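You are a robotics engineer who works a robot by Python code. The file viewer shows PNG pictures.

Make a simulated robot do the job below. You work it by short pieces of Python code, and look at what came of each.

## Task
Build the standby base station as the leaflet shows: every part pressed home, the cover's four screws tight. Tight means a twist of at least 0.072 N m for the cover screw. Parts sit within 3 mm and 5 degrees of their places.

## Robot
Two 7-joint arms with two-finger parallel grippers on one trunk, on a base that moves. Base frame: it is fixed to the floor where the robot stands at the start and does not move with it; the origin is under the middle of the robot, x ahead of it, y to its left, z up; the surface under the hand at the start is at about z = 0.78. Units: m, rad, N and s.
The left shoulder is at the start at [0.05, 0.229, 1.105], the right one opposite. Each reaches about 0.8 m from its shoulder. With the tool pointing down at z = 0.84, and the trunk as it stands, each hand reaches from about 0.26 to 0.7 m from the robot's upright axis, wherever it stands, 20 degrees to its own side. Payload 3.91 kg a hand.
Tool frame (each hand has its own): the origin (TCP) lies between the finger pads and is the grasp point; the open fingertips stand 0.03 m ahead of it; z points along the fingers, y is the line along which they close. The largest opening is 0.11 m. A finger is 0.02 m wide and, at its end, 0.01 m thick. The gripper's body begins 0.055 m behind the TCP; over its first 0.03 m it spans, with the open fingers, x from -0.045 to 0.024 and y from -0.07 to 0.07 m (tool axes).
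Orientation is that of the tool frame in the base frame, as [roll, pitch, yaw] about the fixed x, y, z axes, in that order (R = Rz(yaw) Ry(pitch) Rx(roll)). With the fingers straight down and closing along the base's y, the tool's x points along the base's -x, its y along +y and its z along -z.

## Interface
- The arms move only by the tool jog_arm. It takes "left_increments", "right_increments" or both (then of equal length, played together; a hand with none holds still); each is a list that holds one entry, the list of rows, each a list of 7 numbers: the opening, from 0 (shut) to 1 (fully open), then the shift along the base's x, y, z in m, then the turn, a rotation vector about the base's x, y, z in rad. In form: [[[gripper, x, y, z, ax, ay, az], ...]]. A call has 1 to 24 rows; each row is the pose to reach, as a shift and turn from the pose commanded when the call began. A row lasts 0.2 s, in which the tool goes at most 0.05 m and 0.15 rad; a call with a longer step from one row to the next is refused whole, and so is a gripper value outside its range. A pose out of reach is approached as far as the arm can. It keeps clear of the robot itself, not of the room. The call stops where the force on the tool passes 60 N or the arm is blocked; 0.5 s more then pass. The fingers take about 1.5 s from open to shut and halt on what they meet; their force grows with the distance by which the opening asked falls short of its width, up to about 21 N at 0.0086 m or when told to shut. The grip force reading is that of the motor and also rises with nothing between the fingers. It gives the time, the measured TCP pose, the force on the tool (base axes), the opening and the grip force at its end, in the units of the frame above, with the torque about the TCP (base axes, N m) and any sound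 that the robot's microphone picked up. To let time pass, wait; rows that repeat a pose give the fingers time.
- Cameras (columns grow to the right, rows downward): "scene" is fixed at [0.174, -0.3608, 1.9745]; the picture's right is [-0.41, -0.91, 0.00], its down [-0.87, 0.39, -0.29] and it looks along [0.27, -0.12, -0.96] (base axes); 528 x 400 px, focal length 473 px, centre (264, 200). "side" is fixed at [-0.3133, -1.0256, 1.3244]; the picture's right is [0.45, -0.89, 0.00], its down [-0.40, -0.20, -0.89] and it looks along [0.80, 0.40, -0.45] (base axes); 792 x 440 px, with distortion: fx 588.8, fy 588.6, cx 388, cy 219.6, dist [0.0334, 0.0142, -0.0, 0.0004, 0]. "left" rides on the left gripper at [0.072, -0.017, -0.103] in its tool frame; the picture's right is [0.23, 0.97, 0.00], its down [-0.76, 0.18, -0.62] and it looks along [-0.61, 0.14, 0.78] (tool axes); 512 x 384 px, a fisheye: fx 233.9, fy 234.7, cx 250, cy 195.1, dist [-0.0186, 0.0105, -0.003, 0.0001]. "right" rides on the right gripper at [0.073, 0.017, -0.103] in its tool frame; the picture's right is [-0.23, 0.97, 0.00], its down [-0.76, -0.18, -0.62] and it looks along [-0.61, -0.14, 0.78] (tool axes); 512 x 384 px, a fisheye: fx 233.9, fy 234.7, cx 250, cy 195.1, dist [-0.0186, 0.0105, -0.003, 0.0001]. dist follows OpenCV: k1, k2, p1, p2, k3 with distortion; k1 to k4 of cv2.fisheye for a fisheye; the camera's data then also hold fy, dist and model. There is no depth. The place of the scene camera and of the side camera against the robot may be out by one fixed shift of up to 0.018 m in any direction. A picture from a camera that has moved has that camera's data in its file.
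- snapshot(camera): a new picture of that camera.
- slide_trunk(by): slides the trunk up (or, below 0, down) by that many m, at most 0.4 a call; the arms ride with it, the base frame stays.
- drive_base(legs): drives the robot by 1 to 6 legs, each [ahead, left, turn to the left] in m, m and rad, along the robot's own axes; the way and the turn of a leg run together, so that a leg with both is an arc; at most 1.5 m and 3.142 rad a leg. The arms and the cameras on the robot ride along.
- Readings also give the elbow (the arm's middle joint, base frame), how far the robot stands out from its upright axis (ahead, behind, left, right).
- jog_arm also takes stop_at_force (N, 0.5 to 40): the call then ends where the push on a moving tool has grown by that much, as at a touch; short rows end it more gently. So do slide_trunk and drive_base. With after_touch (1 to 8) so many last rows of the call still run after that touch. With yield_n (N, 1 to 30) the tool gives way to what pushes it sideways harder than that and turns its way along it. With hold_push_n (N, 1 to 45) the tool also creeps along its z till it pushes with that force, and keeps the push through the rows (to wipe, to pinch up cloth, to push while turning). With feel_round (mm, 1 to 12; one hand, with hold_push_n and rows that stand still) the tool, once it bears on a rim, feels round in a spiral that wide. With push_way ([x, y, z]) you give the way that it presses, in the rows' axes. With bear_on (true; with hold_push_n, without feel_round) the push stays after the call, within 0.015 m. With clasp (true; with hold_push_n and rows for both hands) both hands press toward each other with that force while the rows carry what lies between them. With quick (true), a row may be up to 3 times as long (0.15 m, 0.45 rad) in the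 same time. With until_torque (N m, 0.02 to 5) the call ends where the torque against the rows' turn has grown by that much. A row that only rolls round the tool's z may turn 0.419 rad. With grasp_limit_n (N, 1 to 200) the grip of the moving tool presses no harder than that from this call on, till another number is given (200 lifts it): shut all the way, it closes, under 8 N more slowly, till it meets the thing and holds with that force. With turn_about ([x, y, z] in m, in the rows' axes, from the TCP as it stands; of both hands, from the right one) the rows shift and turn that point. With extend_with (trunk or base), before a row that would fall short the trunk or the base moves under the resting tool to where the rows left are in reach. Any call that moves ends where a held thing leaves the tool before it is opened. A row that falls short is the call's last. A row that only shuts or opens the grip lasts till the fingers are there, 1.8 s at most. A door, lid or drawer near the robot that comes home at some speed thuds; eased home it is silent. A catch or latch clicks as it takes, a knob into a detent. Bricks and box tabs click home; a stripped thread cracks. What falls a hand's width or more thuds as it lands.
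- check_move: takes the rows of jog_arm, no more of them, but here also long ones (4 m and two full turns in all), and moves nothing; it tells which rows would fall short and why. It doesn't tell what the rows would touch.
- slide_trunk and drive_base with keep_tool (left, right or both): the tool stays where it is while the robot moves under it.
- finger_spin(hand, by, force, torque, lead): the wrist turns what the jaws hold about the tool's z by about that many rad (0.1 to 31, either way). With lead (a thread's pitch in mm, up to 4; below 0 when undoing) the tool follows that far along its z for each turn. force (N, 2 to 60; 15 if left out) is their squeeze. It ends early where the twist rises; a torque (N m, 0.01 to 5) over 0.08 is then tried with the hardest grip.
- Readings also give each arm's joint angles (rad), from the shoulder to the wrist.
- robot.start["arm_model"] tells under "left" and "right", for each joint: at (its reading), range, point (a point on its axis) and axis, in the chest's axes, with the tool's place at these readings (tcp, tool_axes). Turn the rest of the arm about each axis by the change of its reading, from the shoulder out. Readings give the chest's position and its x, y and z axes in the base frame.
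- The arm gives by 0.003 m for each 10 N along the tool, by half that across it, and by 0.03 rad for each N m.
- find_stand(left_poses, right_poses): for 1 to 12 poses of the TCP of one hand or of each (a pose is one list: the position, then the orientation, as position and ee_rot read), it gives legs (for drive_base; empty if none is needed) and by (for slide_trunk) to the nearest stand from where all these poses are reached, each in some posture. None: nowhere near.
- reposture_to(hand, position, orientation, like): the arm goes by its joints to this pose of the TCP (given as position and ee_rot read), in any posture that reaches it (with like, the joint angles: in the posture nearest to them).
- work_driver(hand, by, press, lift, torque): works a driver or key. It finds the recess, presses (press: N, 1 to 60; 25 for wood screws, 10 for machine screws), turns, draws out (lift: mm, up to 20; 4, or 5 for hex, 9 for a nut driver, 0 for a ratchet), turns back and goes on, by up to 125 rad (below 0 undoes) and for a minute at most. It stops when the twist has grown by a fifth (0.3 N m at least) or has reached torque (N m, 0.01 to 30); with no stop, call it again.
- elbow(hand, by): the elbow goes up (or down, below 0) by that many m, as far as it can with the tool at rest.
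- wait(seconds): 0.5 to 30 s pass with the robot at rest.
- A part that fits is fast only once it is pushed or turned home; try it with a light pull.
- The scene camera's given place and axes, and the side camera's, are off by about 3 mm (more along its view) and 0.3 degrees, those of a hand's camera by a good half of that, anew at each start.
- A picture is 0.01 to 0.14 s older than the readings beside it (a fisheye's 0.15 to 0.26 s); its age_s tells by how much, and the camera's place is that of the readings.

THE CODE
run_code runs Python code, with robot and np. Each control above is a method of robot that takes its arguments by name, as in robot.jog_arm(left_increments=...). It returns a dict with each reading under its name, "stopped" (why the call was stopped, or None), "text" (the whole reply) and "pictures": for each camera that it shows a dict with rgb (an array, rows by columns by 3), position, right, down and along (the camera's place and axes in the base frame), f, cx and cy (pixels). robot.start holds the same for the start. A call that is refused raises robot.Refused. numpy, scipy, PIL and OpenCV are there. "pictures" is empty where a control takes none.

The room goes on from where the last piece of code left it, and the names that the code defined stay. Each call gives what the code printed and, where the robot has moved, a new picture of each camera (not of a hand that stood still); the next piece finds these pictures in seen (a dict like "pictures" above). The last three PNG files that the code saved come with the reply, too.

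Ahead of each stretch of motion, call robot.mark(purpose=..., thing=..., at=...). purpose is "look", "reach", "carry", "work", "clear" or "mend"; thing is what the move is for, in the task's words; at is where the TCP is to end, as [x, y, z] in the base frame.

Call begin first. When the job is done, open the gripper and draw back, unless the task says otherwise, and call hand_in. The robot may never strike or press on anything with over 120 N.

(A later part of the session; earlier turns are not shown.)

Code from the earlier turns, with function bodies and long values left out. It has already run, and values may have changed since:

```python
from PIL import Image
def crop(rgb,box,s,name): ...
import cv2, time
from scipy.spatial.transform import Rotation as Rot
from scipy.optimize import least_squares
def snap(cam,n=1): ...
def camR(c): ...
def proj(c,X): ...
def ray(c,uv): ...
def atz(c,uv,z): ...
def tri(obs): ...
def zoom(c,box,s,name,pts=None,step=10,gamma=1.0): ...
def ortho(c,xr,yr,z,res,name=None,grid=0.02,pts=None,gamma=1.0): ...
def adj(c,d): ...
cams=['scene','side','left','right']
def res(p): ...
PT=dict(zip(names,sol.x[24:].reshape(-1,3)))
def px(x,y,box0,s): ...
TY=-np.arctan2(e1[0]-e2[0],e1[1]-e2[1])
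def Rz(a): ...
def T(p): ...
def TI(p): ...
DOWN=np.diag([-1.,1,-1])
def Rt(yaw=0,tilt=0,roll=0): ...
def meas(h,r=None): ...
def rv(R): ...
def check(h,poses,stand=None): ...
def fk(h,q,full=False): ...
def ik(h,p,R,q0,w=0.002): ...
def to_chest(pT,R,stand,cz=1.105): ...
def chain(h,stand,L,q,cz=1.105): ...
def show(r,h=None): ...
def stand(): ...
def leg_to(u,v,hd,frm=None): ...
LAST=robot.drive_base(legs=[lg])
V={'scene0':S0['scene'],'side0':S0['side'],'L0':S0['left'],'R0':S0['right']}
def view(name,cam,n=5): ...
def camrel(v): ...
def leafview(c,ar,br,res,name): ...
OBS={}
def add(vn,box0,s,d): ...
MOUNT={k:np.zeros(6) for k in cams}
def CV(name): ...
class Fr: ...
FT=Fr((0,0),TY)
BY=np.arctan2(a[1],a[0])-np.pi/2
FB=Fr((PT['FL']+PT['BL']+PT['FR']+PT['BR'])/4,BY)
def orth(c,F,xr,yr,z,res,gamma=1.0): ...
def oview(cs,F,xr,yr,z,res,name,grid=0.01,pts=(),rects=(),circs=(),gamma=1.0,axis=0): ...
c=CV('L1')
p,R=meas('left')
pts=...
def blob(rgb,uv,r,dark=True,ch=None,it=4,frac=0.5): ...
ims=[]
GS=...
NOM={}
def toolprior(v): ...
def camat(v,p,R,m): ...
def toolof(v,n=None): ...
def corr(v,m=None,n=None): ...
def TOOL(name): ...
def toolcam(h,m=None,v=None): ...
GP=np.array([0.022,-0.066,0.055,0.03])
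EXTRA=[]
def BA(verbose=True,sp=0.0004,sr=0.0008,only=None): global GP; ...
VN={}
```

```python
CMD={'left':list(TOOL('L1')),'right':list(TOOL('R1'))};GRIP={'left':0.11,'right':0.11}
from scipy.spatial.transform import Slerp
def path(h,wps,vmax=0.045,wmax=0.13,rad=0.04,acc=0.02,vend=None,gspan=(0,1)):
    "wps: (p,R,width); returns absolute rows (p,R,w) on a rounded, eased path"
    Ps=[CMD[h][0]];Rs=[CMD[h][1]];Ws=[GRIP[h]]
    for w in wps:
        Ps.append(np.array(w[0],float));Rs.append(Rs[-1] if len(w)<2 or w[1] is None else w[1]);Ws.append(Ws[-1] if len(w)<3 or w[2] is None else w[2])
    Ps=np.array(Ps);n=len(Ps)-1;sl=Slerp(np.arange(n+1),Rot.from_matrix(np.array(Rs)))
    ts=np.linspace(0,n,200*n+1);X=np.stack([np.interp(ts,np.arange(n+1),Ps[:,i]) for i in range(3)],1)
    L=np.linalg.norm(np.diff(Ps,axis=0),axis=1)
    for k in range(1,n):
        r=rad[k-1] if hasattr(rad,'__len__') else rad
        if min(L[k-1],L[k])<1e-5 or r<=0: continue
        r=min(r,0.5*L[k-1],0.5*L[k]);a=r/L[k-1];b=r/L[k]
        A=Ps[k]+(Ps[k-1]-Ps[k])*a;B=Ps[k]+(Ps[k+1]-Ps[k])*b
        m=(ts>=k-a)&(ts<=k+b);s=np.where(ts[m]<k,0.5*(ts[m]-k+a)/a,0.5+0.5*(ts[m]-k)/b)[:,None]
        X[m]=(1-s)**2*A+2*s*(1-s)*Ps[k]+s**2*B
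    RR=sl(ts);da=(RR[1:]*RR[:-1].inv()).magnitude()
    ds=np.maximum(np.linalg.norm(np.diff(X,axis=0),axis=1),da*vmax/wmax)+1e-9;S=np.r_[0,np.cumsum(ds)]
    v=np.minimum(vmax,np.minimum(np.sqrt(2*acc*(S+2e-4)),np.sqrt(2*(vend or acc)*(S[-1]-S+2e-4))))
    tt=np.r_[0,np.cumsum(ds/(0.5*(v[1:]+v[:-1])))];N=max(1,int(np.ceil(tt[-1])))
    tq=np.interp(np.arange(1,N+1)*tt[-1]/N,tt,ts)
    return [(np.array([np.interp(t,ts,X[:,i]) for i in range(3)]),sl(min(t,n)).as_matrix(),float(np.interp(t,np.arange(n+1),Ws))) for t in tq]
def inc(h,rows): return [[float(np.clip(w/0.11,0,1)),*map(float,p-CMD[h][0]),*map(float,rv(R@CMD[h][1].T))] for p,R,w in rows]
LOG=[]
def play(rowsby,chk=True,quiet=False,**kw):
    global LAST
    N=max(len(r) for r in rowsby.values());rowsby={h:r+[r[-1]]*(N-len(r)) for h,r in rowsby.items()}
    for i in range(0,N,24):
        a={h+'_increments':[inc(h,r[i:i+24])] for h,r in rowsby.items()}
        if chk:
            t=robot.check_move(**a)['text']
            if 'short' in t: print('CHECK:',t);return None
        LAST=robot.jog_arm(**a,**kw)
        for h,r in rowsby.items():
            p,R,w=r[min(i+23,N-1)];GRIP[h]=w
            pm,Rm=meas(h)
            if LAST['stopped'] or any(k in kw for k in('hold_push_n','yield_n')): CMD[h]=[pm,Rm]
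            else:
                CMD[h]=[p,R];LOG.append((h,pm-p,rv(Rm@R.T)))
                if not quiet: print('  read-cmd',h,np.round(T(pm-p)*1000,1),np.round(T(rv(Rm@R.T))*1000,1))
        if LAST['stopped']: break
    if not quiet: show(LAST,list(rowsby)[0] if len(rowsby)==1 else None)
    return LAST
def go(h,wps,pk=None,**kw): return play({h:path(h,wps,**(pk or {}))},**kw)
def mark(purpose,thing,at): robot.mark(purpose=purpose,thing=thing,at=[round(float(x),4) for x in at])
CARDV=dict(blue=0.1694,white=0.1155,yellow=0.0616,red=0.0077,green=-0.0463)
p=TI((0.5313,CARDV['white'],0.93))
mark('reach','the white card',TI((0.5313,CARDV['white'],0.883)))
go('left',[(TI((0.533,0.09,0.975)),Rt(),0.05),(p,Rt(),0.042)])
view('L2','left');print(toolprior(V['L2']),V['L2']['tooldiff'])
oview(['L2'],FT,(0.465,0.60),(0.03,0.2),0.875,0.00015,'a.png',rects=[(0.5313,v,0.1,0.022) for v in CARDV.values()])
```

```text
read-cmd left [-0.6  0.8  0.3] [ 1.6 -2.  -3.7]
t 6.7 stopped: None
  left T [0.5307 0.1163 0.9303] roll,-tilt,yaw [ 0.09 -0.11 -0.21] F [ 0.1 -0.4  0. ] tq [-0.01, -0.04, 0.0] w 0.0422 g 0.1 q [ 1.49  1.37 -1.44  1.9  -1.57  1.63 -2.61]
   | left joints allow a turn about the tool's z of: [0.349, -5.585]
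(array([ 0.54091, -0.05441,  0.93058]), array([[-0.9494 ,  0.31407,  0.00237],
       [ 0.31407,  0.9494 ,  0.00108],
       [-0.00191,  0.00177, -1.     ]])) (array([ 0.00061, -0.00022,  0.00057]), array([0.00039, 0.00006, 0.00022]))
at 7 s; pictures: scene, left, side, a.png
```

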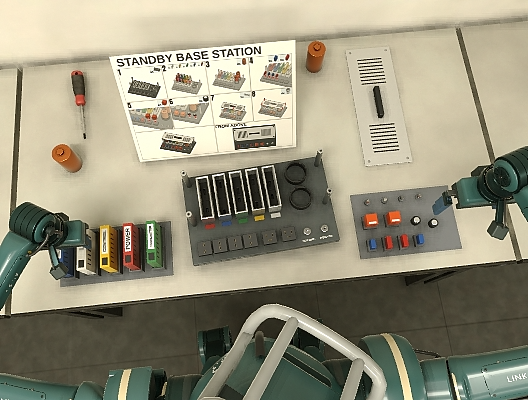

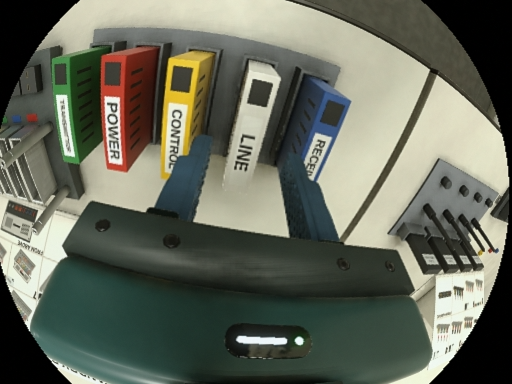

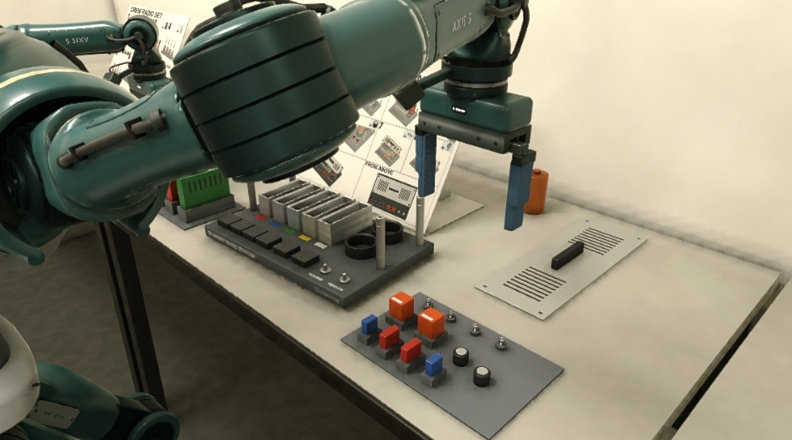

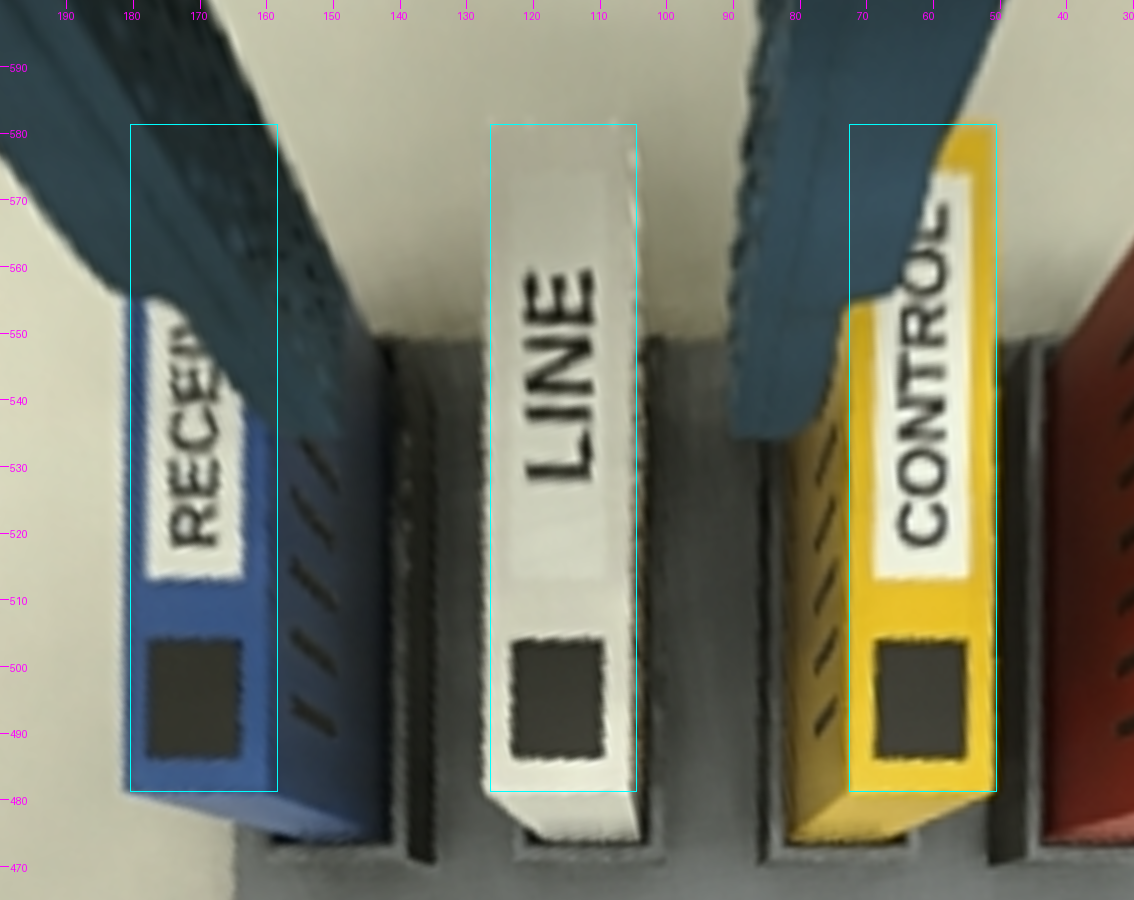

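```python
def addo(vn,F,z,d):
    c=CV(vn)
    for n,(x,y) in d.items(): OBS.setdefault(n,{})[vn]=tuple(proj(c,F.w((x,y,z)))[0])
def oblob(vn,F,x,y,z,r,dark=True,ch=None,res=0.0002,frac=0.5):
    "centroid of a blob in an ortho view, returns frame coords"
    c=CV(vn) if isinstance(vn,str) else vn
    for it in range(3):
        im=orth(c,F,(x-r,x+r),(y-r,y+r),z,res).astype(float);g=im.mean(2) if ch is None else ch(im);s=-g if dark else g
        n0,n1=s.shape;ii,jj=np.mgrid[:n0,:n1];X=x+r-ii*res;Y=y+r-jj*res;d=np.hypot(X-x,Y-y)
        pk=np.percentile(s[d<0.5*r],85);bg=np.median(s[(d>0.8*r)&(d<r)]);t=(s-bg)/(pk-bg)
        from scipy import ndimage
        lab,_=ndimage.label((t>frac)&(d<r));k=np.bincount(lab[(d<0.4*r)&(lab>0)]).argmax();m=ndimage.binary_fill_holes(lab==k)
        x,y=X[m].mean(),Y[m].mean()
    return x,y,m.sum()*res*res
d={}
for n,v in [('bSq',0.170),('wSq',0.116),('ySq',0.0616),('rSq',0.007),('gSq',-0.047)]:
    x,y,a=oblob('L2',FT,0.495,v,0.8755,0.0135,ch=lambda im:im.max(2));print(n,x,y,a*1e6);d[n]=(x,y)
addo('L2',FT,0.8755,d)
BA()
for n in d: print(n,T(PT[n]))
print(T(TOOL('L2')[0]),T(CMD['left'][0]))
```

```text
bSq 0.4952075707405433 0.17077994570387703 258.32000000000005
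wSq 0.49515084394731274 0.11640872048817803 246.16000000000005
ySq 0.4950782377951638 0.06205007318949152 248.24000000000004
rSq 0.4949906476054654 0.007584607395310085 251.76000000000002
gSq 0.4949646118002562 -0.04692965551334137 258.88
scene [ 4.34  8.81  5.23 -0.35 -3.03  6.75] +- [2.99 3.63 1.57 3.09 2.46 1.  ]
side [-1.7  12.72 -2.04 -1.2   2.59 -1.32] +- [1.6  2.51 1.7  2.43 1.4  1.57]
left [-1.34  1.79  0.76 -1.57  0.28 -1.1 ] +- [0.81 0.41 0.92 1.19 1.66 1.06]
right [ 1.14 -0.28 -0.97 -0.8  -1.53 -0.9 ] +- [0.82 0.44 0.92 1.1  1.58 0.98]
gripper screws [ 0.02324 -0.06515  0.04489  0.02463] [ 0.1  0.1  0.  -0.1 -0.1 -0.  -0.   0. ] [-0.   0.1 -0.1  0.  -0.1 -0.2  0.2  0.1]
L0 rms 0.20 [-0.27  0.03  0.34 -0.06  0.2  -0.1 ] [('bSq', [0.7, -0.1])]
L1 rms 0.18 [ 0.22  0.14  0.38 -0.01 -0.11  0.43] []
L2 rms 0.12 [-0.07 -0.18 -0.54  0.13 -0.12 -0.26] []
R0 rms 0.23 [ 0.4  -0.04 -0.12  0.23 -0.48 -0.17] [('knob1', [-0.4, 0.7]), ('sWfl', [-0.8, -0.1])]
R1 rms 0.19 [-0.26  0.05 -0.04  0.    0.37  0.26] []
scene0 rms 0.18  []
scene1 rms 0.16  []
side0 rms 0.21  []
bSq [0.49538 0.17018 0.87577]
wSq [0.49517 0.11616 0.87581]
ySq [0.4951  0.06219 0.87605]
rSq [0.4949  0.00829 0.87602]
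gSq [ 0.49493 -0.04656  0.87521]
[0.53103 0.11615 0.93005] [0.5313 0.1155 0.93  ]
at 7 s; pictures: none, as the robot has not moved
```

```python
def setcmd(h,vn): CMD[h]=[x.copy() for x in TOOL(vn)]
def hold(h,w,n=1): return [(CMD[h][0].copy(),CMD[h][1].copy(),w)]*n
def grip(h,w,n=1,**kw): return play({h:hold(h,w,n)},chk=False,**kw)
setcmd('left','L2')
pg=TI((0.5312,0.1162,0.884))
mark('reach','the white card',pg)
rows=path('left',[(pg,Rt(),0.036)]);rows+=[(pg,Rt(),0.0)]
play({'left':rows})
view('L3','left',3)
zoom(V['L3'],(150,0,380,240),4,'a.png',step=20)
```

```text
read-cmd left [-0.  -1.  -2.1] [-0.4 -0.   5.3]
t 8.4 stopped: None
  left T [0.5312 0.1152 0.8819] roll,-tilt,yaw [-0.02  0.    0.31] F [1.2 0.4 1.2] tq [0.08, -0.04, 0.0] w 0.0215 g 21.0 q [ 1.4   1.36 -1.48  1.89 -1.63  1.51 -2.6 ]
   | left joints allow a turn about the tool's z of: [0.349, -5.585]
at 8 s; pictures: scene, left, side, a.png
```

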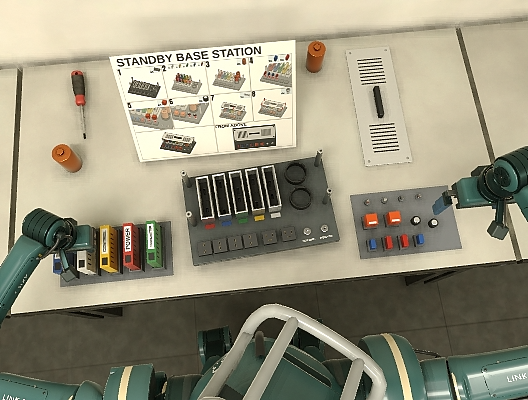

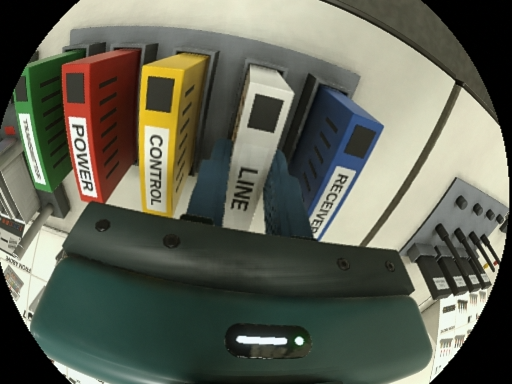

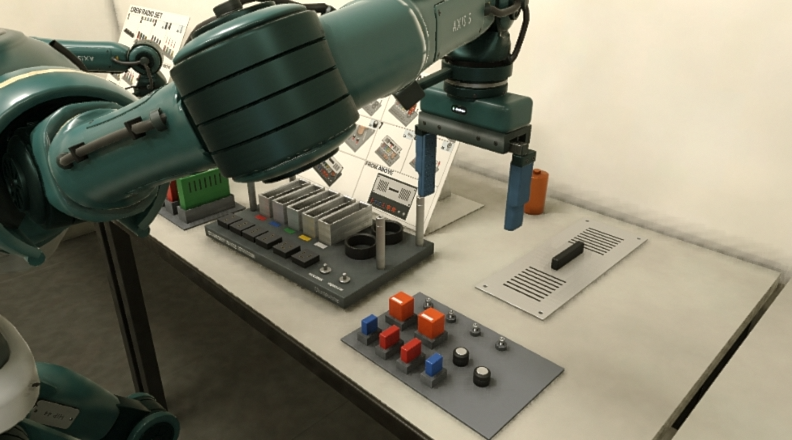

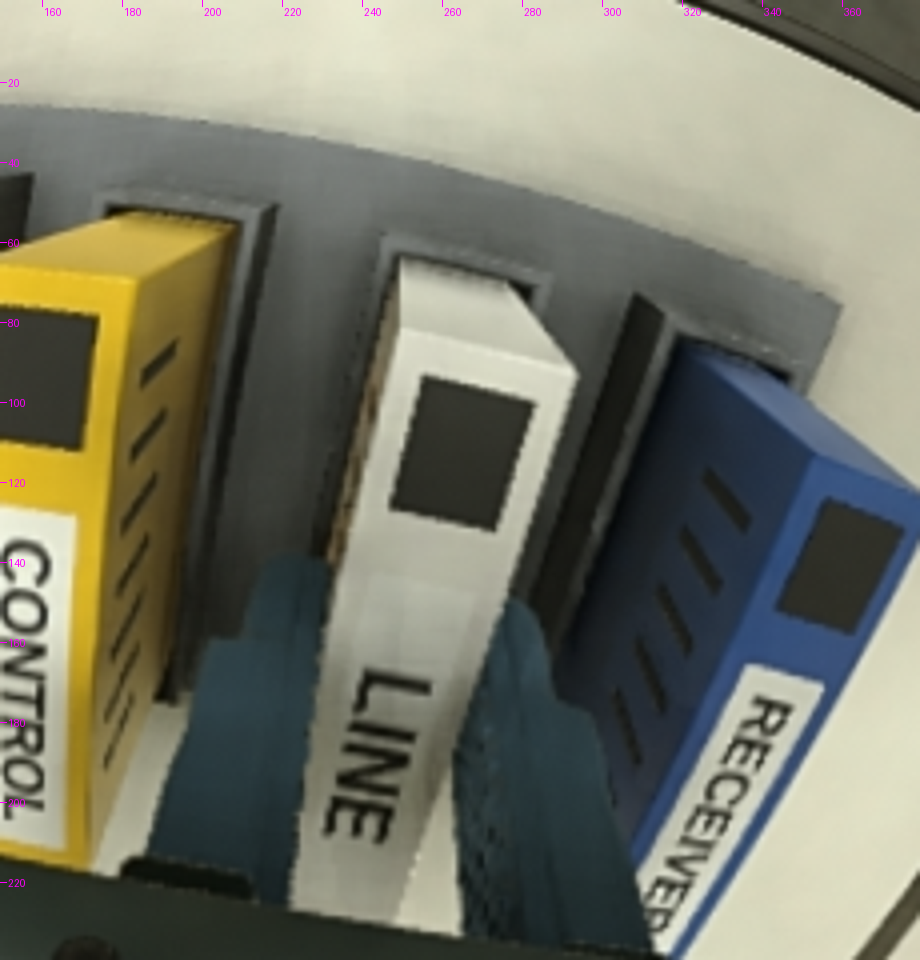

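```python
d={}
for n,v in [('bSq',0.170),('wSq',0.116),('ySq',0.062),('rSq',0.008)]:
    x,y,a=oblob('L3',FT,0.495,v,0.8757,0.0135,ch=lambda im:im.max(2));print(n,x,y,a*1e6);d[n]=(x,y)
d['wSq3']=d.pop('wSq')
addo('L3',FT,0.8757,d);BA(False)
print('tool',T(TOOL('L3')[0]),'cmd',T(CMD['left'][0]),V['L3']['tooldiff'])
def refB():
    global FB,BY
    a=PT['FL']+PT['BL']-PT['FR']-PT['BR']+2*(PT['Lred']-PT['Lwhite']);BY=np.arctan2(a[1],a[0])-np.pi/2
    FB=Fr((PT['FL']+PT['BL']+PT['FR']+PT['BR'])/4,BY);print('B',np.degrees(BY-TY),T(FB.o))
refB()
def RB(yaw=0,tilt=0,roll=0): return Rt(np.degrees(BY-TY)+yaw,tilt,roll)
SLOT=dict(red=0.130,blue=0.088,green=0.046,yellow=0.004,white=-0.038)
ph=FB.w((0,SLOT['white'],0.962))
mark('carry','the white card',FB.w((0,SLOT['white'],0.897)))
p0=CMD['left'][0]
go('left',[(p0+[0,0,0.135],Rt(),0),(ph+[0,0,0.06],RB(),0),(ph,RB(),0)],pk=dict(rad=[0.03,0.04]))
view('L4','left');view('R4','right',3)
zoom(V['L4'],(120,0,400,250),4,'a.png',step=20,gamma=0.8)
zoom(V['R4'],(370,50,512,200),6,'b.png',step=20,gamma=0.8)
```

```text
bSq 0.4944524477685256 0.16978088046316772 258.08
wSq 0.494261150875711 0.11508354943570143 244.20000000000002
ySq 0.4940749765542052 0.06226282654021553 247.8
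rSq 0.4939230722914451 0.008569810004880007 249.08000000000004
tool [0.53188 0.11504 0.88256] cmd [0.5312 0.1162 0.884 ] (array([ 0.00028, -0.00053,  0.00067]), array([ 0.00101,  0.00059, -0.00202]))
B 3.7354839297572484 [ 0.64368 -0.30669  0.     ]
  read-cmd left [ 0.  -1.1 -0.1] [-1.8  2.9  7.1]
t 12.3 stopped: None
  left T [ 0.6462 -0.3457  0.9619] roll,-tilt,yaw [-0.09  0.17  4.14] F [-0.5  0.5 -1.5] tq [0.05, -0.01, -0.01] w 0.0215 g 21.5 q [ 1.63 -0.07 -1.51  0.99 -1.55  1.66 -2.  ]
   | left joints allow a turn about the tool's z of: [0.873, -5.061]
at 12 s; pictures: scene, left, side, a.png, b.png
```

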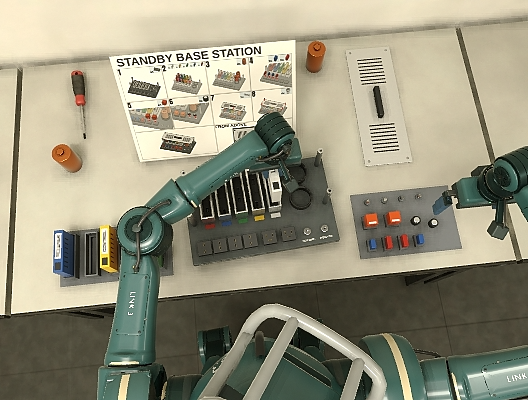

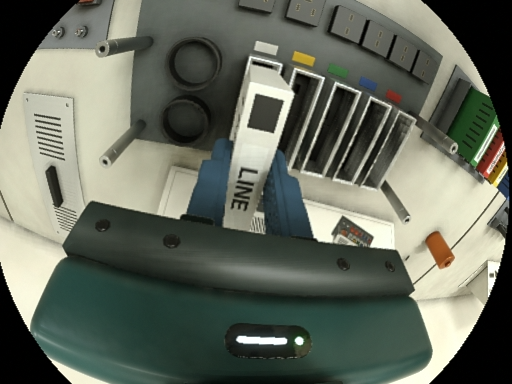

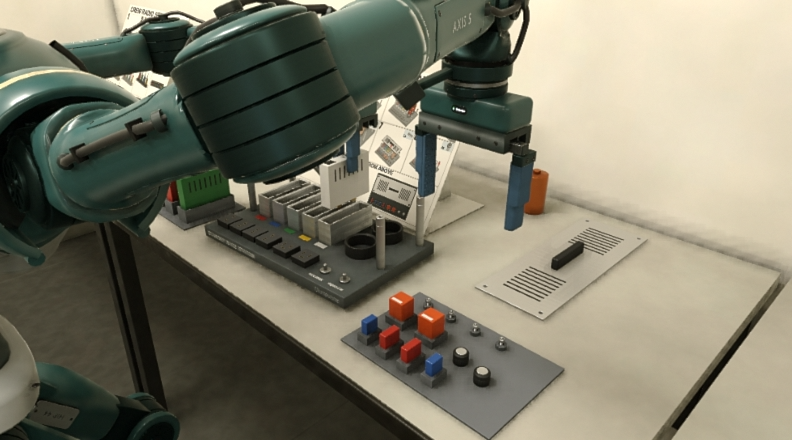

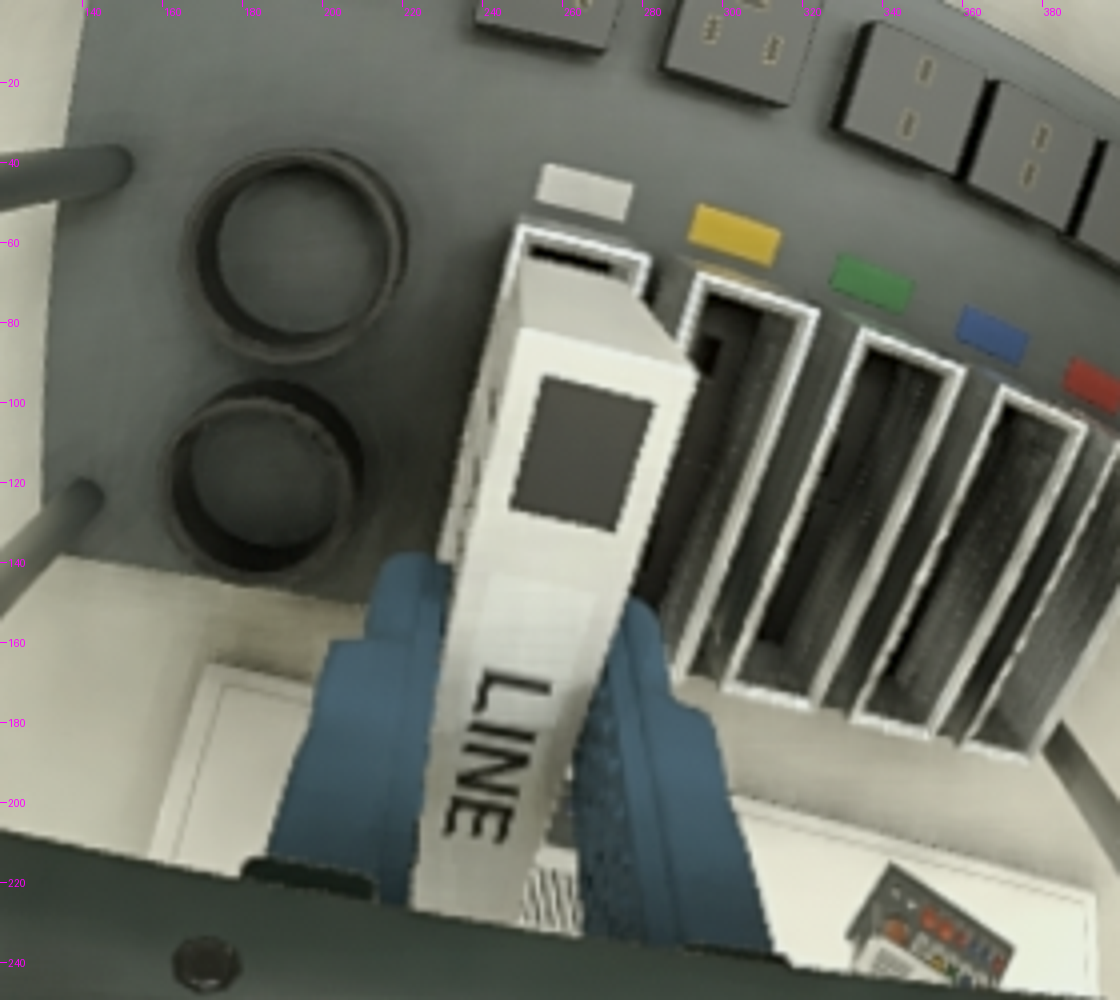

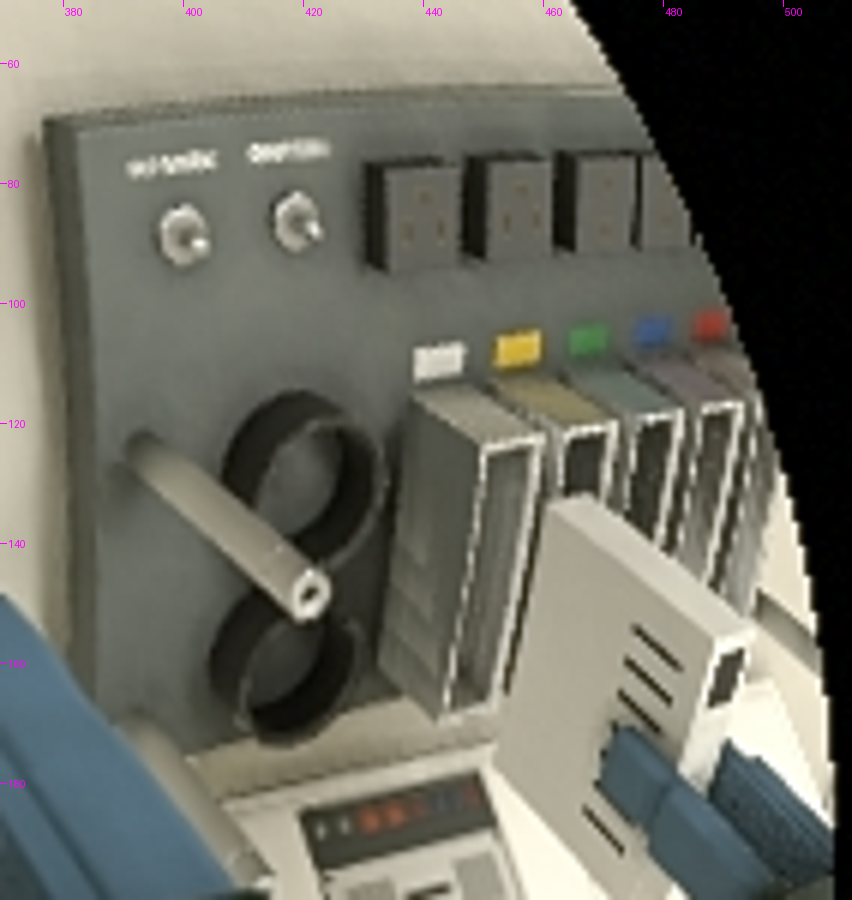

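```python
CH={'Lred':lambda im:im[...,0]-im[...,1],'Lblue':lambda im:im[...,2]-im[...,0],'Lgreen':lambda im:im[...,1]-im[...,0],'Lyellow':lambda im:im[...,0]-im[...,2],'Lwhite':lambda im:im.mean(2)}
oview(['L4'],FB,(-0.14,0.07),(-0.18,0.18),0.8045,0.00028,'a.png',pts=[FB.l(PT[n]) for n in CH],gamma=0.8)
view('side4','side',3)
zoom(V['side4'],(295,130,395,250),8,'b.png',gamma=1.2)
zoom(V['L4'],(80,20,480,240),3.4,'c.png',step=20,pts=[proj(CV('L4'),PT[n])[0] for n in ['FL','BL','FR','BR']])
```

```text
at 12 s; pictures: a.png, b.png, c.png
```

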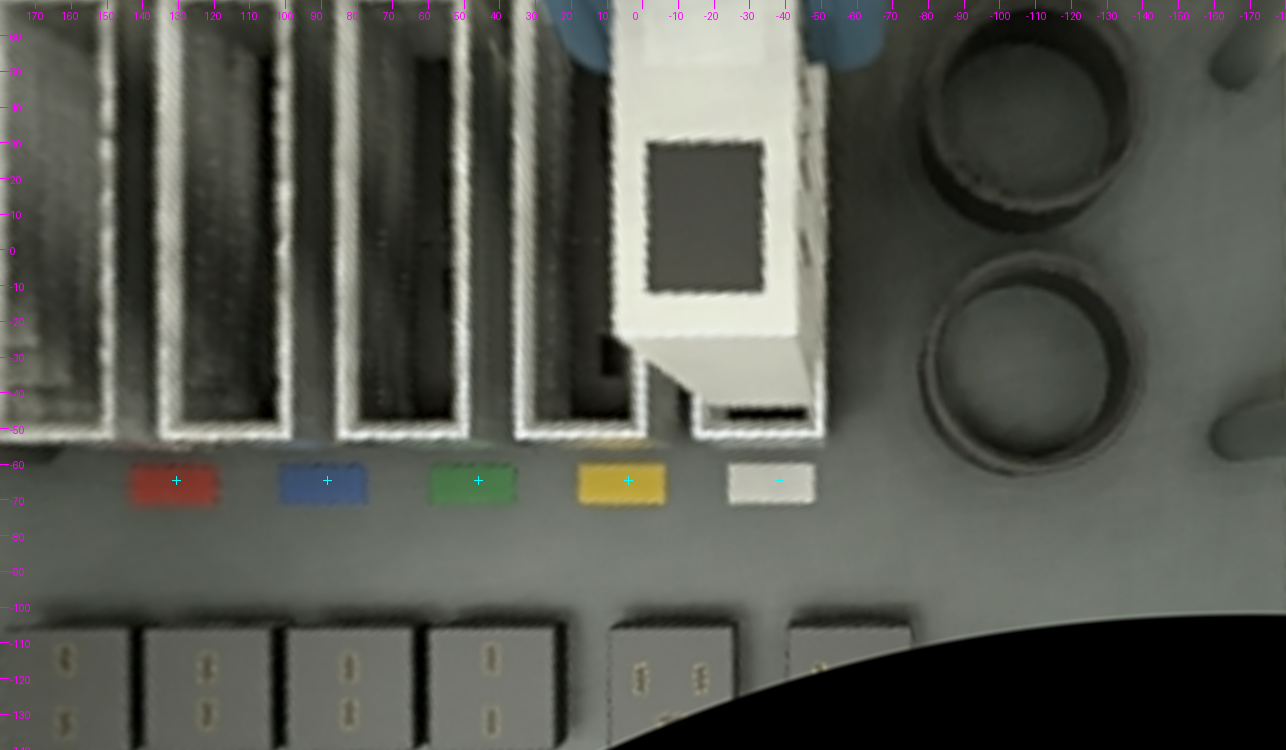

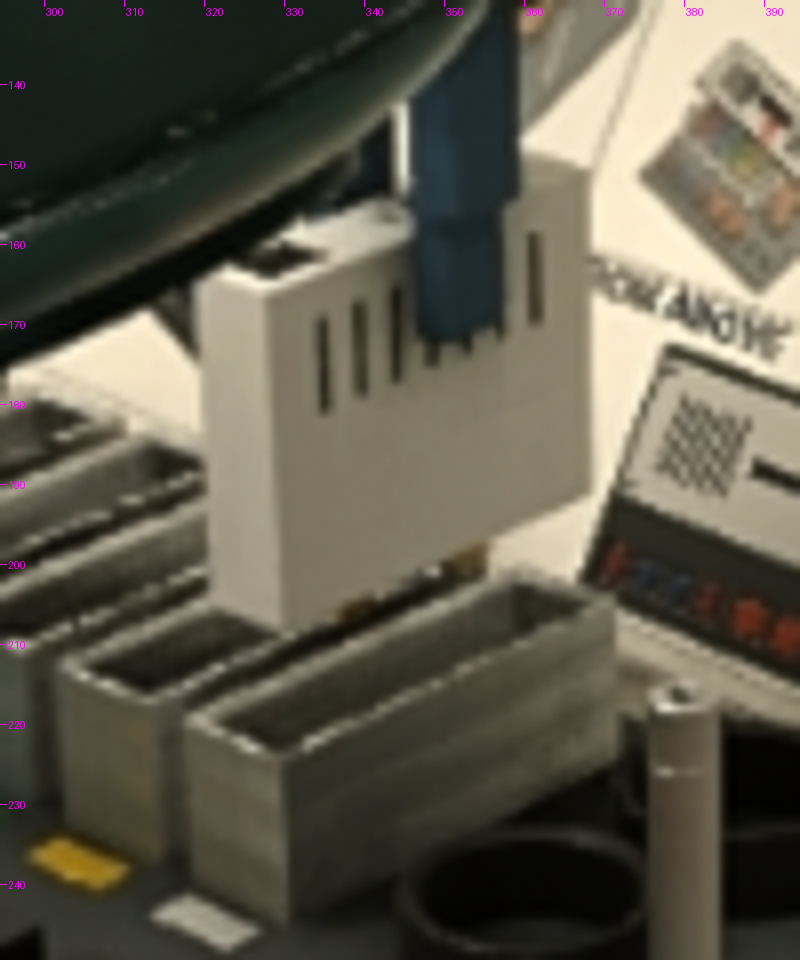

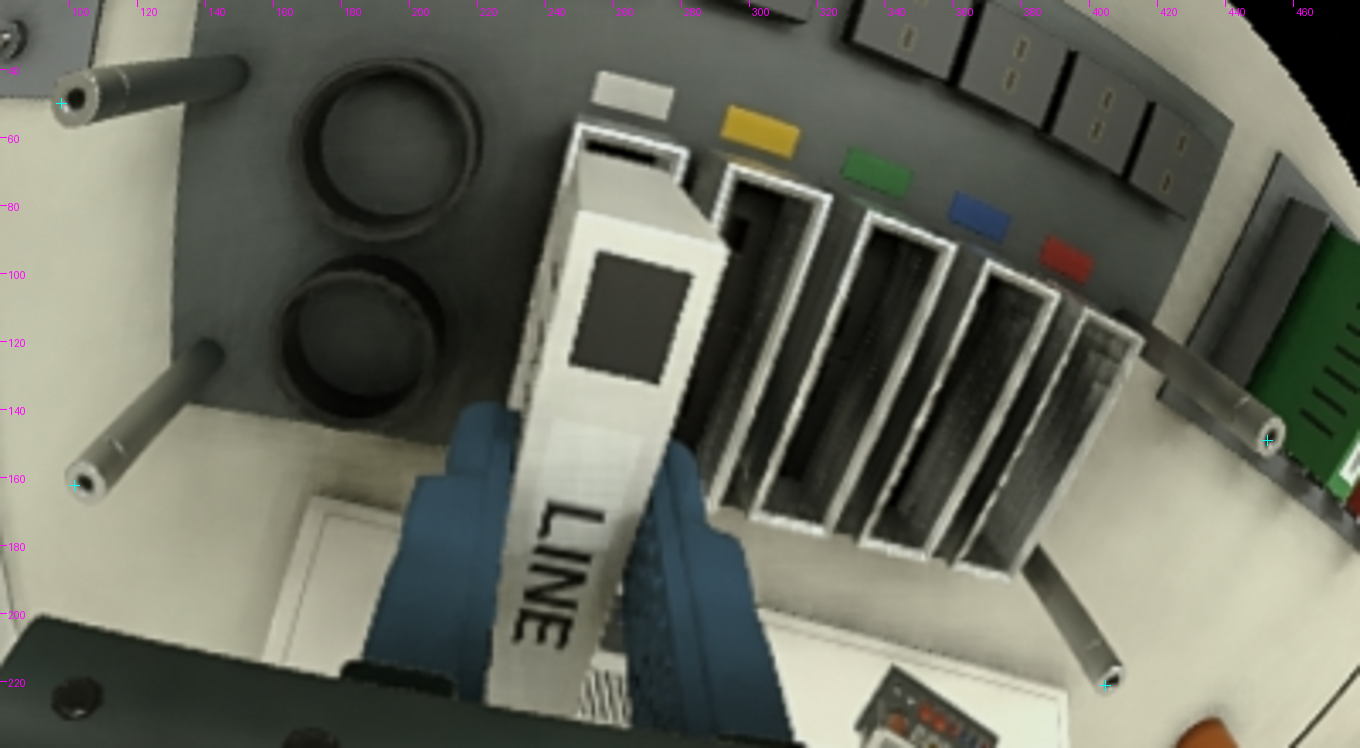

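```python
def labels(vn,names=None):
    d={}
    for n in names or CH:
        q=FB.l(PT[n]);x,y,a=oblob(vn,FB,q[0],q[1],q[2],0.0165,dark=False,ch=CH[n]);d[n]=(x,y)
        if not 200<a*1e6<340: print('odd',vn,n,a*1e6);continue
        addo(vn,FB,q[2],{n:(x,y)})
    return d
print(labels('L4'))
for k in ['L1','R0','R1','L0']:
    try: labels(k)
    except Exception as e: print(k,e)
add('L4',(80,20),3.4,dict(FR=(76,98),BR=(86,483),FL=(1271,436),BL=(1113,680)))
add('L4',(120,0),4,dict(F4f=(925,69),F4b=(908,124),F3f=(1042,137),F3b=(1029,174),R1l=(772,49),R1r=(710,27),sWfr=(523,229),sWfl=(647,259)))
add('L4',(80,20),3.4,dict(F2f=(1106,99),F2b=(1096,130),F1f=(1181,143),F1b=(1166,181)))
for n in ['sRfr','sRfl']: OBS.pop(n,None)
BA();refB()
for n in ['FL','BL','FR','BR','Lred','Lblue','Lgreen','Lyellow','Lwhite','sWfr','sWfl','sWbr','sWbl']: print(n,np.round(FB.l(PT[n]),4))
def trep(vn,F=None):
    F=F or FB;p,R=TOOL(vn);e=Rot.from_matrix(F.R.T@R@DOWN).as_euler('xyz',degrees=True);print(vn,'tool',np.round(F.l(p),4),np.round(e,2))
trep('L4')
oview(['L4'],FB,(-0.065,0.065),(-0.065,0.155),0.846,0.00018,'a.png',rects=[(0,y,0.102,0.024) for y in SLOT.values()],gamma=0.8)
FI=Fr((0,0),0)
def tooldown(vn):
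    "camera in a frame fixed to the tool: x forward, y left, z up, origin TCP"
    v=V[vn];return camat(v,np.zeros(3),DOWN,MOUNT[v['cam']])
x,y,a=oblob(tooldown('L4'),FI,-0.036,0,-0.0068,0.0135,ch=lambda im:im.max(2));print(x,y,a*1e6)
a=orth(tooldown('L4'),FI,(-0.06,0.06),(-0.03,0.03),-0.0068,0.00015)
oview([tooldown('L4')],FI,(-0.06,0.06),(-0.03,0.03),-0.0068,0.00015,'b.png',rects=[(0,0,0.1,0.022)],gamma=1.3)
```

```text
{'Lred': (np.float64(-0.06583795771206404), np.float64(0.13158599550209082)), 'Lblue': (np.float64(-0.0657367726266322), np.float64(0.08947714842014368)), 'Lgreen': (np.float64(-0.06565258063138774), np.float64(0.04778129020038186)), 'Lyellow': (np.float64(-0.06542338263021308), np.float64(0.006030926694605258)), 'Lwhite': (np.float64(-0.0653546511515157), np.float64(-0.035857595266256495))}
scene [ 0.32  8.39  8.   -2.17  0.09  6.2 ] +- [2.84 3.48 1.46 2.97 2.36 0.89]
side [-3.11 12.78 -0.35 -1.66  2.37 -0.92] +- [1.47 2.36 1.62 2.25 1.32 1.47]
left [-1.15  0.89  0.74 -2.77  3.36 -1.31] +- [0.79 0.33 0.92 1.05 1.47 0.88]
right [ 1.44  0.66 -1.   -0.59  1.02 -0.69] +- [0.8  0.38 0.92 0.99 1.4  0.89]
gripper screws [ 0.02092 -0.06297  0.04733  0.02597] [ 0.1  0.2  0.1 -0.  -0.1 -0.2 -0.1 -0.1] [-0.1  0.1 -0.2  0.1 -0.  -0.2  0.2  0.2]
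L0 rms 0.19 [-0.33  0.21  0.26  0.    0.24 -0.02] [('bSq', [0.7, -0.1])]
L1 rms 0.15 [ 0.18  0.89  0.17  0.51 -0.11  0.83] []
L2 rms 0.15 [-0.55 -0.07 -0.76  0.17 -0.06 -0.41] []
L3 rms 0.06 [ 0.19 -0.06  0.32 -0.05  0.06  0.13] []
L4 rms 0.14 [ 0.43 -1.11  0.76 -0.17  0.1  -0.5 ] []
R0 rms 0.26 [ 0.43 -0.11 -0.5   0.3  -0.41 -0.23] [('knob1', [-0.3, 0.8]), ('sWfl', [-1.1, -0.2])]
R1 rms 0.18 [-0.33  0.23 -0.22 -0.08  0.52  0.3 ] []
scene0 rms 0.19  []
scene1 rms 0.18  []
side0 rms 0.21  [('sWfr', [-0.9, 0.1])]
B 3.8356534217797074 [ 0.64231 -0.30605  0.     ]
FL [-0.0519  0.1678  0.898 ]
BL [0.0517 0.1678 0.8979]
FR [-0.0516 -0.168   0.8972]
BR [ 0.0518 -0.1676  0.8978]
Lred [-0.0643  0.1301  0.8045]
Lblue [-0.0642  0.088   0.8044]
Lgreen [-0.0643  0.0459  0.8044]
Lyellow [-0.0643  0.0039  0.8043]
Lwhite [-0.0644 -0.0381  0.8045]
sWfr [-0.0529 -0.0523  0.8467]
sWfl [-0.0531 -0.0232  0.8458]
sWbr [ 0.0528 -0.0522  0.8458]
sWbl [ 0.0503 -0.0248  0.8477]
L4 tool [ 0.0022 -0.0403  0.9622] [-0.11  0.17  0.27]
-0.03759549830610219 -0.0005138500449130179 246.35999999999999
at 12 s; pictures: a.png, b.png
```

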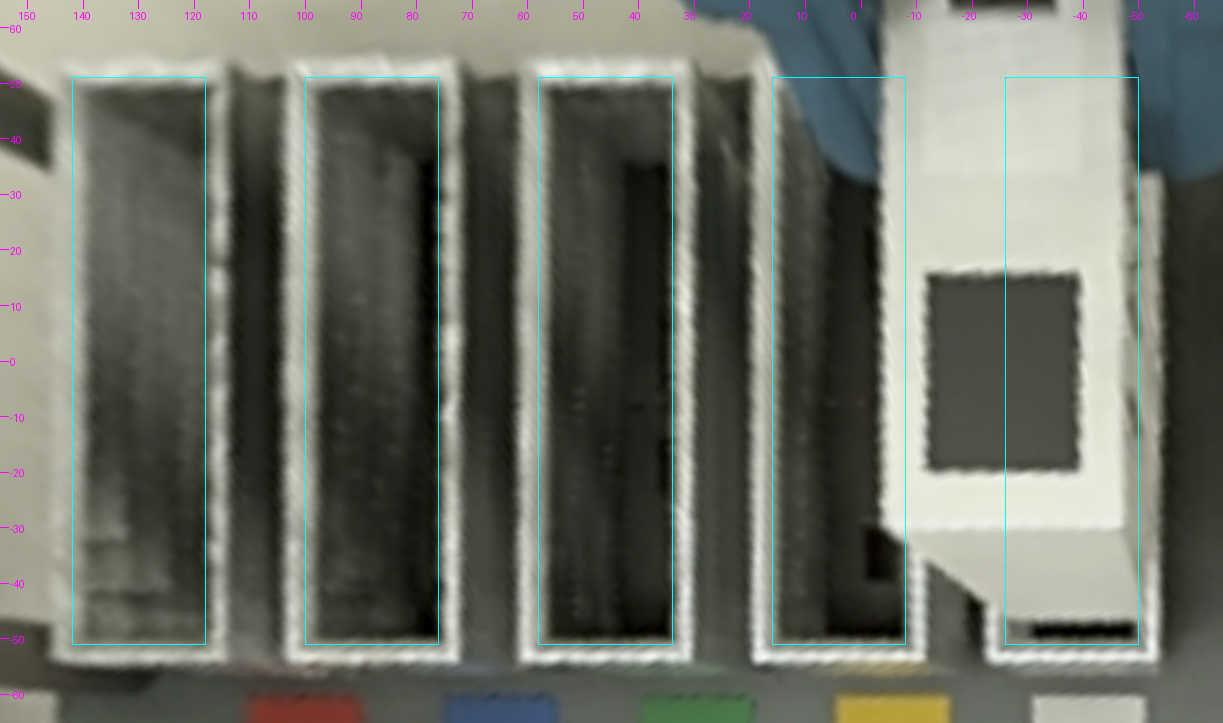

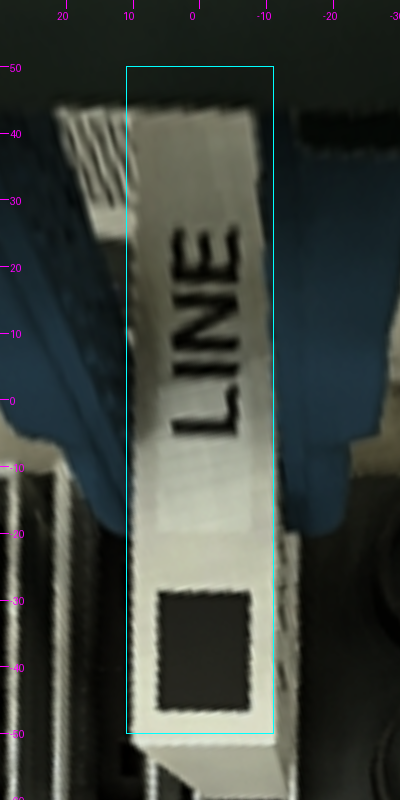

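```python
setcmd('left','L4')
off=np.array([-0.0016,-0.0005,0])
tg=lambda z:FB.w(np.array([0,SLOT['white'],z])-off)
mark('carry','the white card',tg(0.903))
r=go('left',[(tg(0.942),RB(),0),(tg(0.89),RB(),0)],pk=dict(vmax=0.005,rad=0.005),stop_at_force=10)
print(FB.l(meas('left')[0]))
```

```text
t 15.5 stopped: stopped in row 14 (left hand): the force on the tool changed by as much as was asked; the commanded pose now lies on the row's line, as far along as the tool got
  left T [ 0.6468 -0.3421  0.9084] roll,-tilt,yaw [-0.61 -0.17  4.03] F [-1.  -2.1 -3.6] tq [-0.16, 0.0, 0.0] w 0.0215 g 20.7 q [ 1.55 -0.04 -1.56  1.04 -1.6   1.56 -1.98]
   | left joints allow a turn about the tool's z of: [0.873, -4.887]
   | stopped in row 14 (left hand): the force on the tool changed by as much as was asked; the commanded pose now lies on the row's line, as far along as the tool got
[ 0.00206 -0.03624  0.9084 ]
at 15 s; pictures: scene, left, side
```

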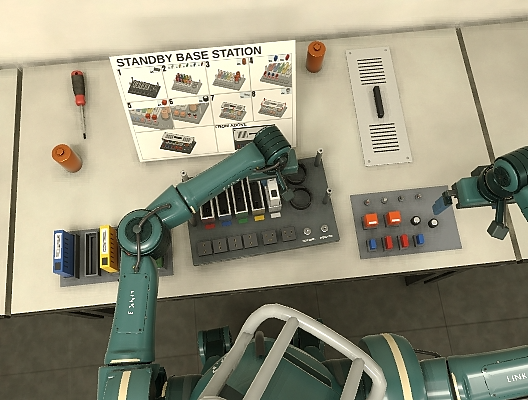

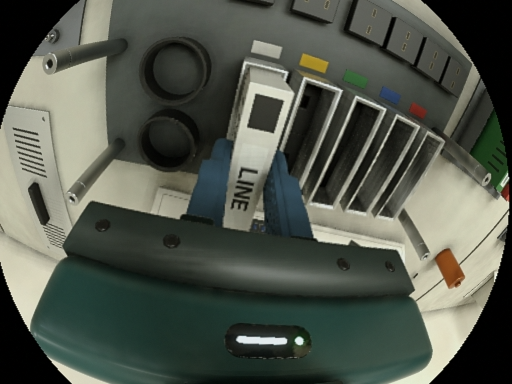

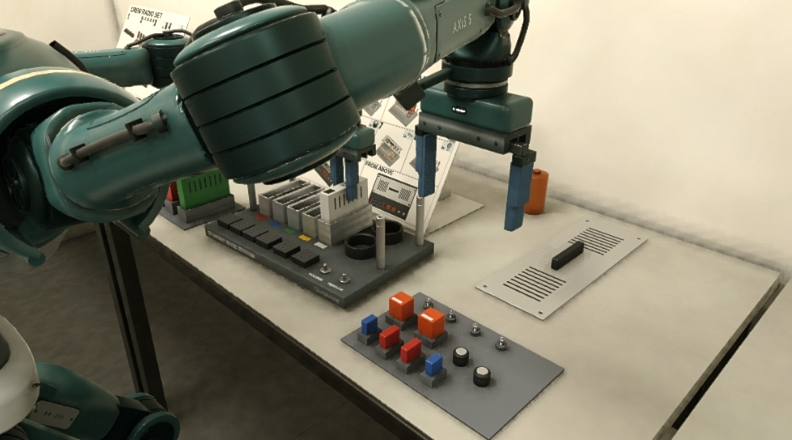

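```python
mark('work','press the white card home',tg(0.9))
r=grip('left',0,7,hold_push_n=25)
print(FB.l(meas('left')[0]))
view('L5','left',3)
x,y,a=oblob(tooldown('L5'),FI,-0.036,0,-0.0068,0.0135,ch=lambda im:im.max(2));print(x,y,a*1e6)
```

```text
t 17.4 stopped: None
  left T [ 0.6454 -0.3422  0.9033] roll,-tilt,yaw [-0.38 -0.4   3.97] F [ 0.5 -1.9 21.2] tq [0.0, -0.06, 0.0] w 0.0217 g 21.1 q [ 1.54 -0.05 -1.56  1.03 -1.61  1.55 -1.99]
   | left joints allow a turn about the tool's z of: [0.873, -5.061]
   | heard: snap
[ 0.00063 -0.0363   0.9033 ]
-0.03708104167479495 -0.00037353670921107604 251.72000000000003
at 17 s; pictures: scene, left, side
```

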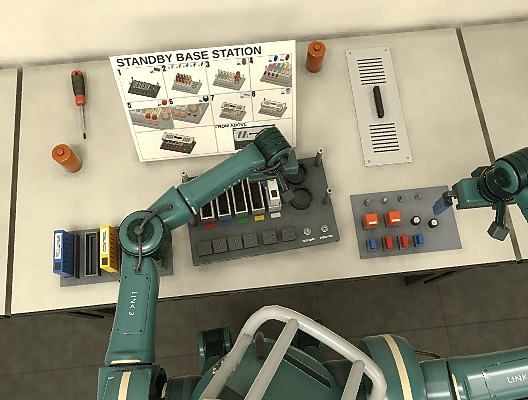

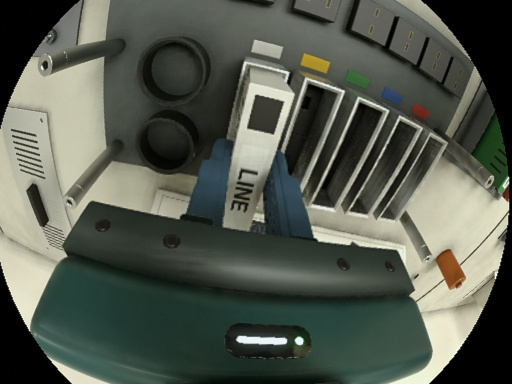

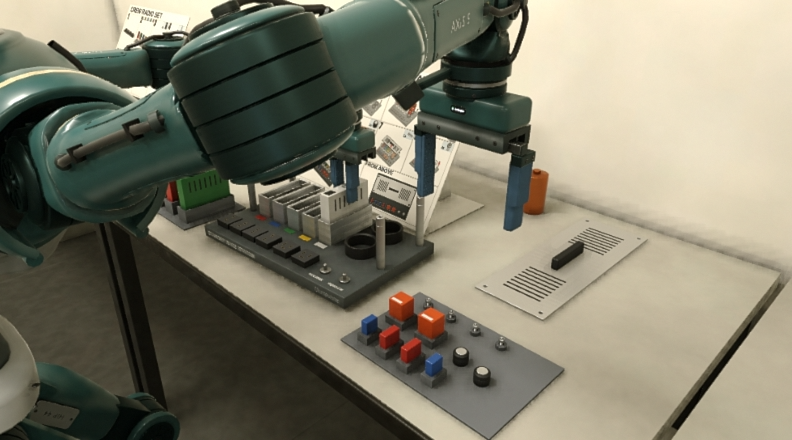

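```python
mark('work','try the white card with a light pull',tg(0.905))
p,R=CMD['left']
r=play({'left':[(p+[0,0,0.0015],R,0)]*3},chk=False)
print(FB.l(meas('left')[0]))
```

```text
read-cmd left [ 0.  -0.1 -1.5] [0. 0. 0.]
t 18.1 stopped: None
  left T [ 0.6454 -0.3423  0.9033] roll,-tilt,yaw [-0.38 -0.4   3.97] F [ 1.1 -3.3 17.5] tq [-0.08, 0.01, 0.0] w 0.0214 g 20.9 q [ 1.54 -0.05 -1.56  1.03 -1.61  1.55 -1.99]
   | left joints allow a turn about the tool's z of: [0.873, -5.061]
[ 0.00065 -0.03639  0.9033 ]
at 18 s; pictures: scene, side
```

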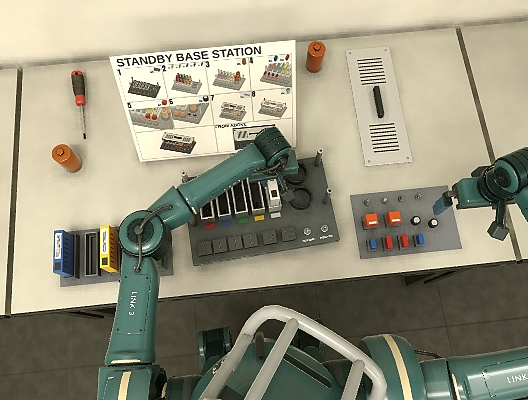

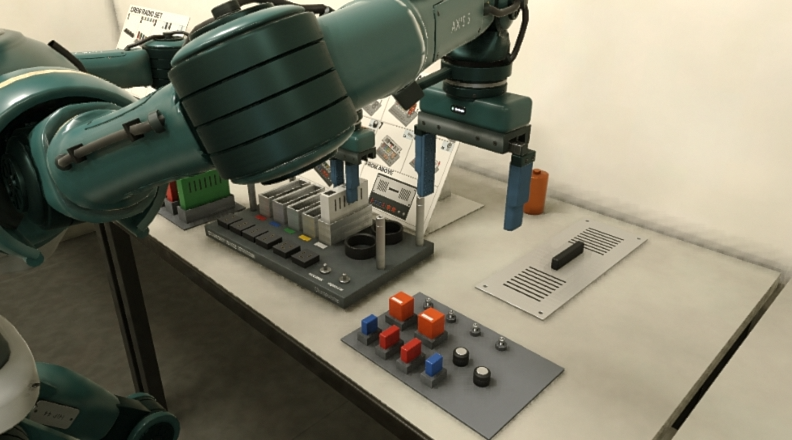

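```python
def cmd_from_force(h,weight=0.0):
    p,R=meas(h);F=np.array(LAST[h+'_force'],float)+[0,0,weight];Fl=R.T@F
    CMD[h]=[p-R@(Fl*[0.00015,0.00015,0.0003]),R]
cmd_from_force('left',1.5)
p,R=meas('left')
r=play({'left':[(p+[0,0,-0.001],R,0)]+[(p+[0,0,0.0015],R,0)]*3},chk=False)
print(FB.l(meas('left')[0]))
```

```text
read-cmd left [ 0.  -0.1 -1.5] [ 1.   0.1 -1. ]
t 19.0 stopped: None
  left T [ 0.6454 -0.3424  0.9033] roll,-tilt,yaw [-0.32 -0.4   3.91] F [ 1.1 -2.6  3.3] tq [-0.19, -0.1, 0.0] w 0.0214 g 20.8 q [ 1.54 -0.05 -1.56  1.03 -1.61  1.56 -1.99]
   | left joints allow a turn about the tool's z of: [0.873, -5.061]
[ 0.00068 -0.03649  0.9033 ]
at 19 s; pictures: scene, side
```

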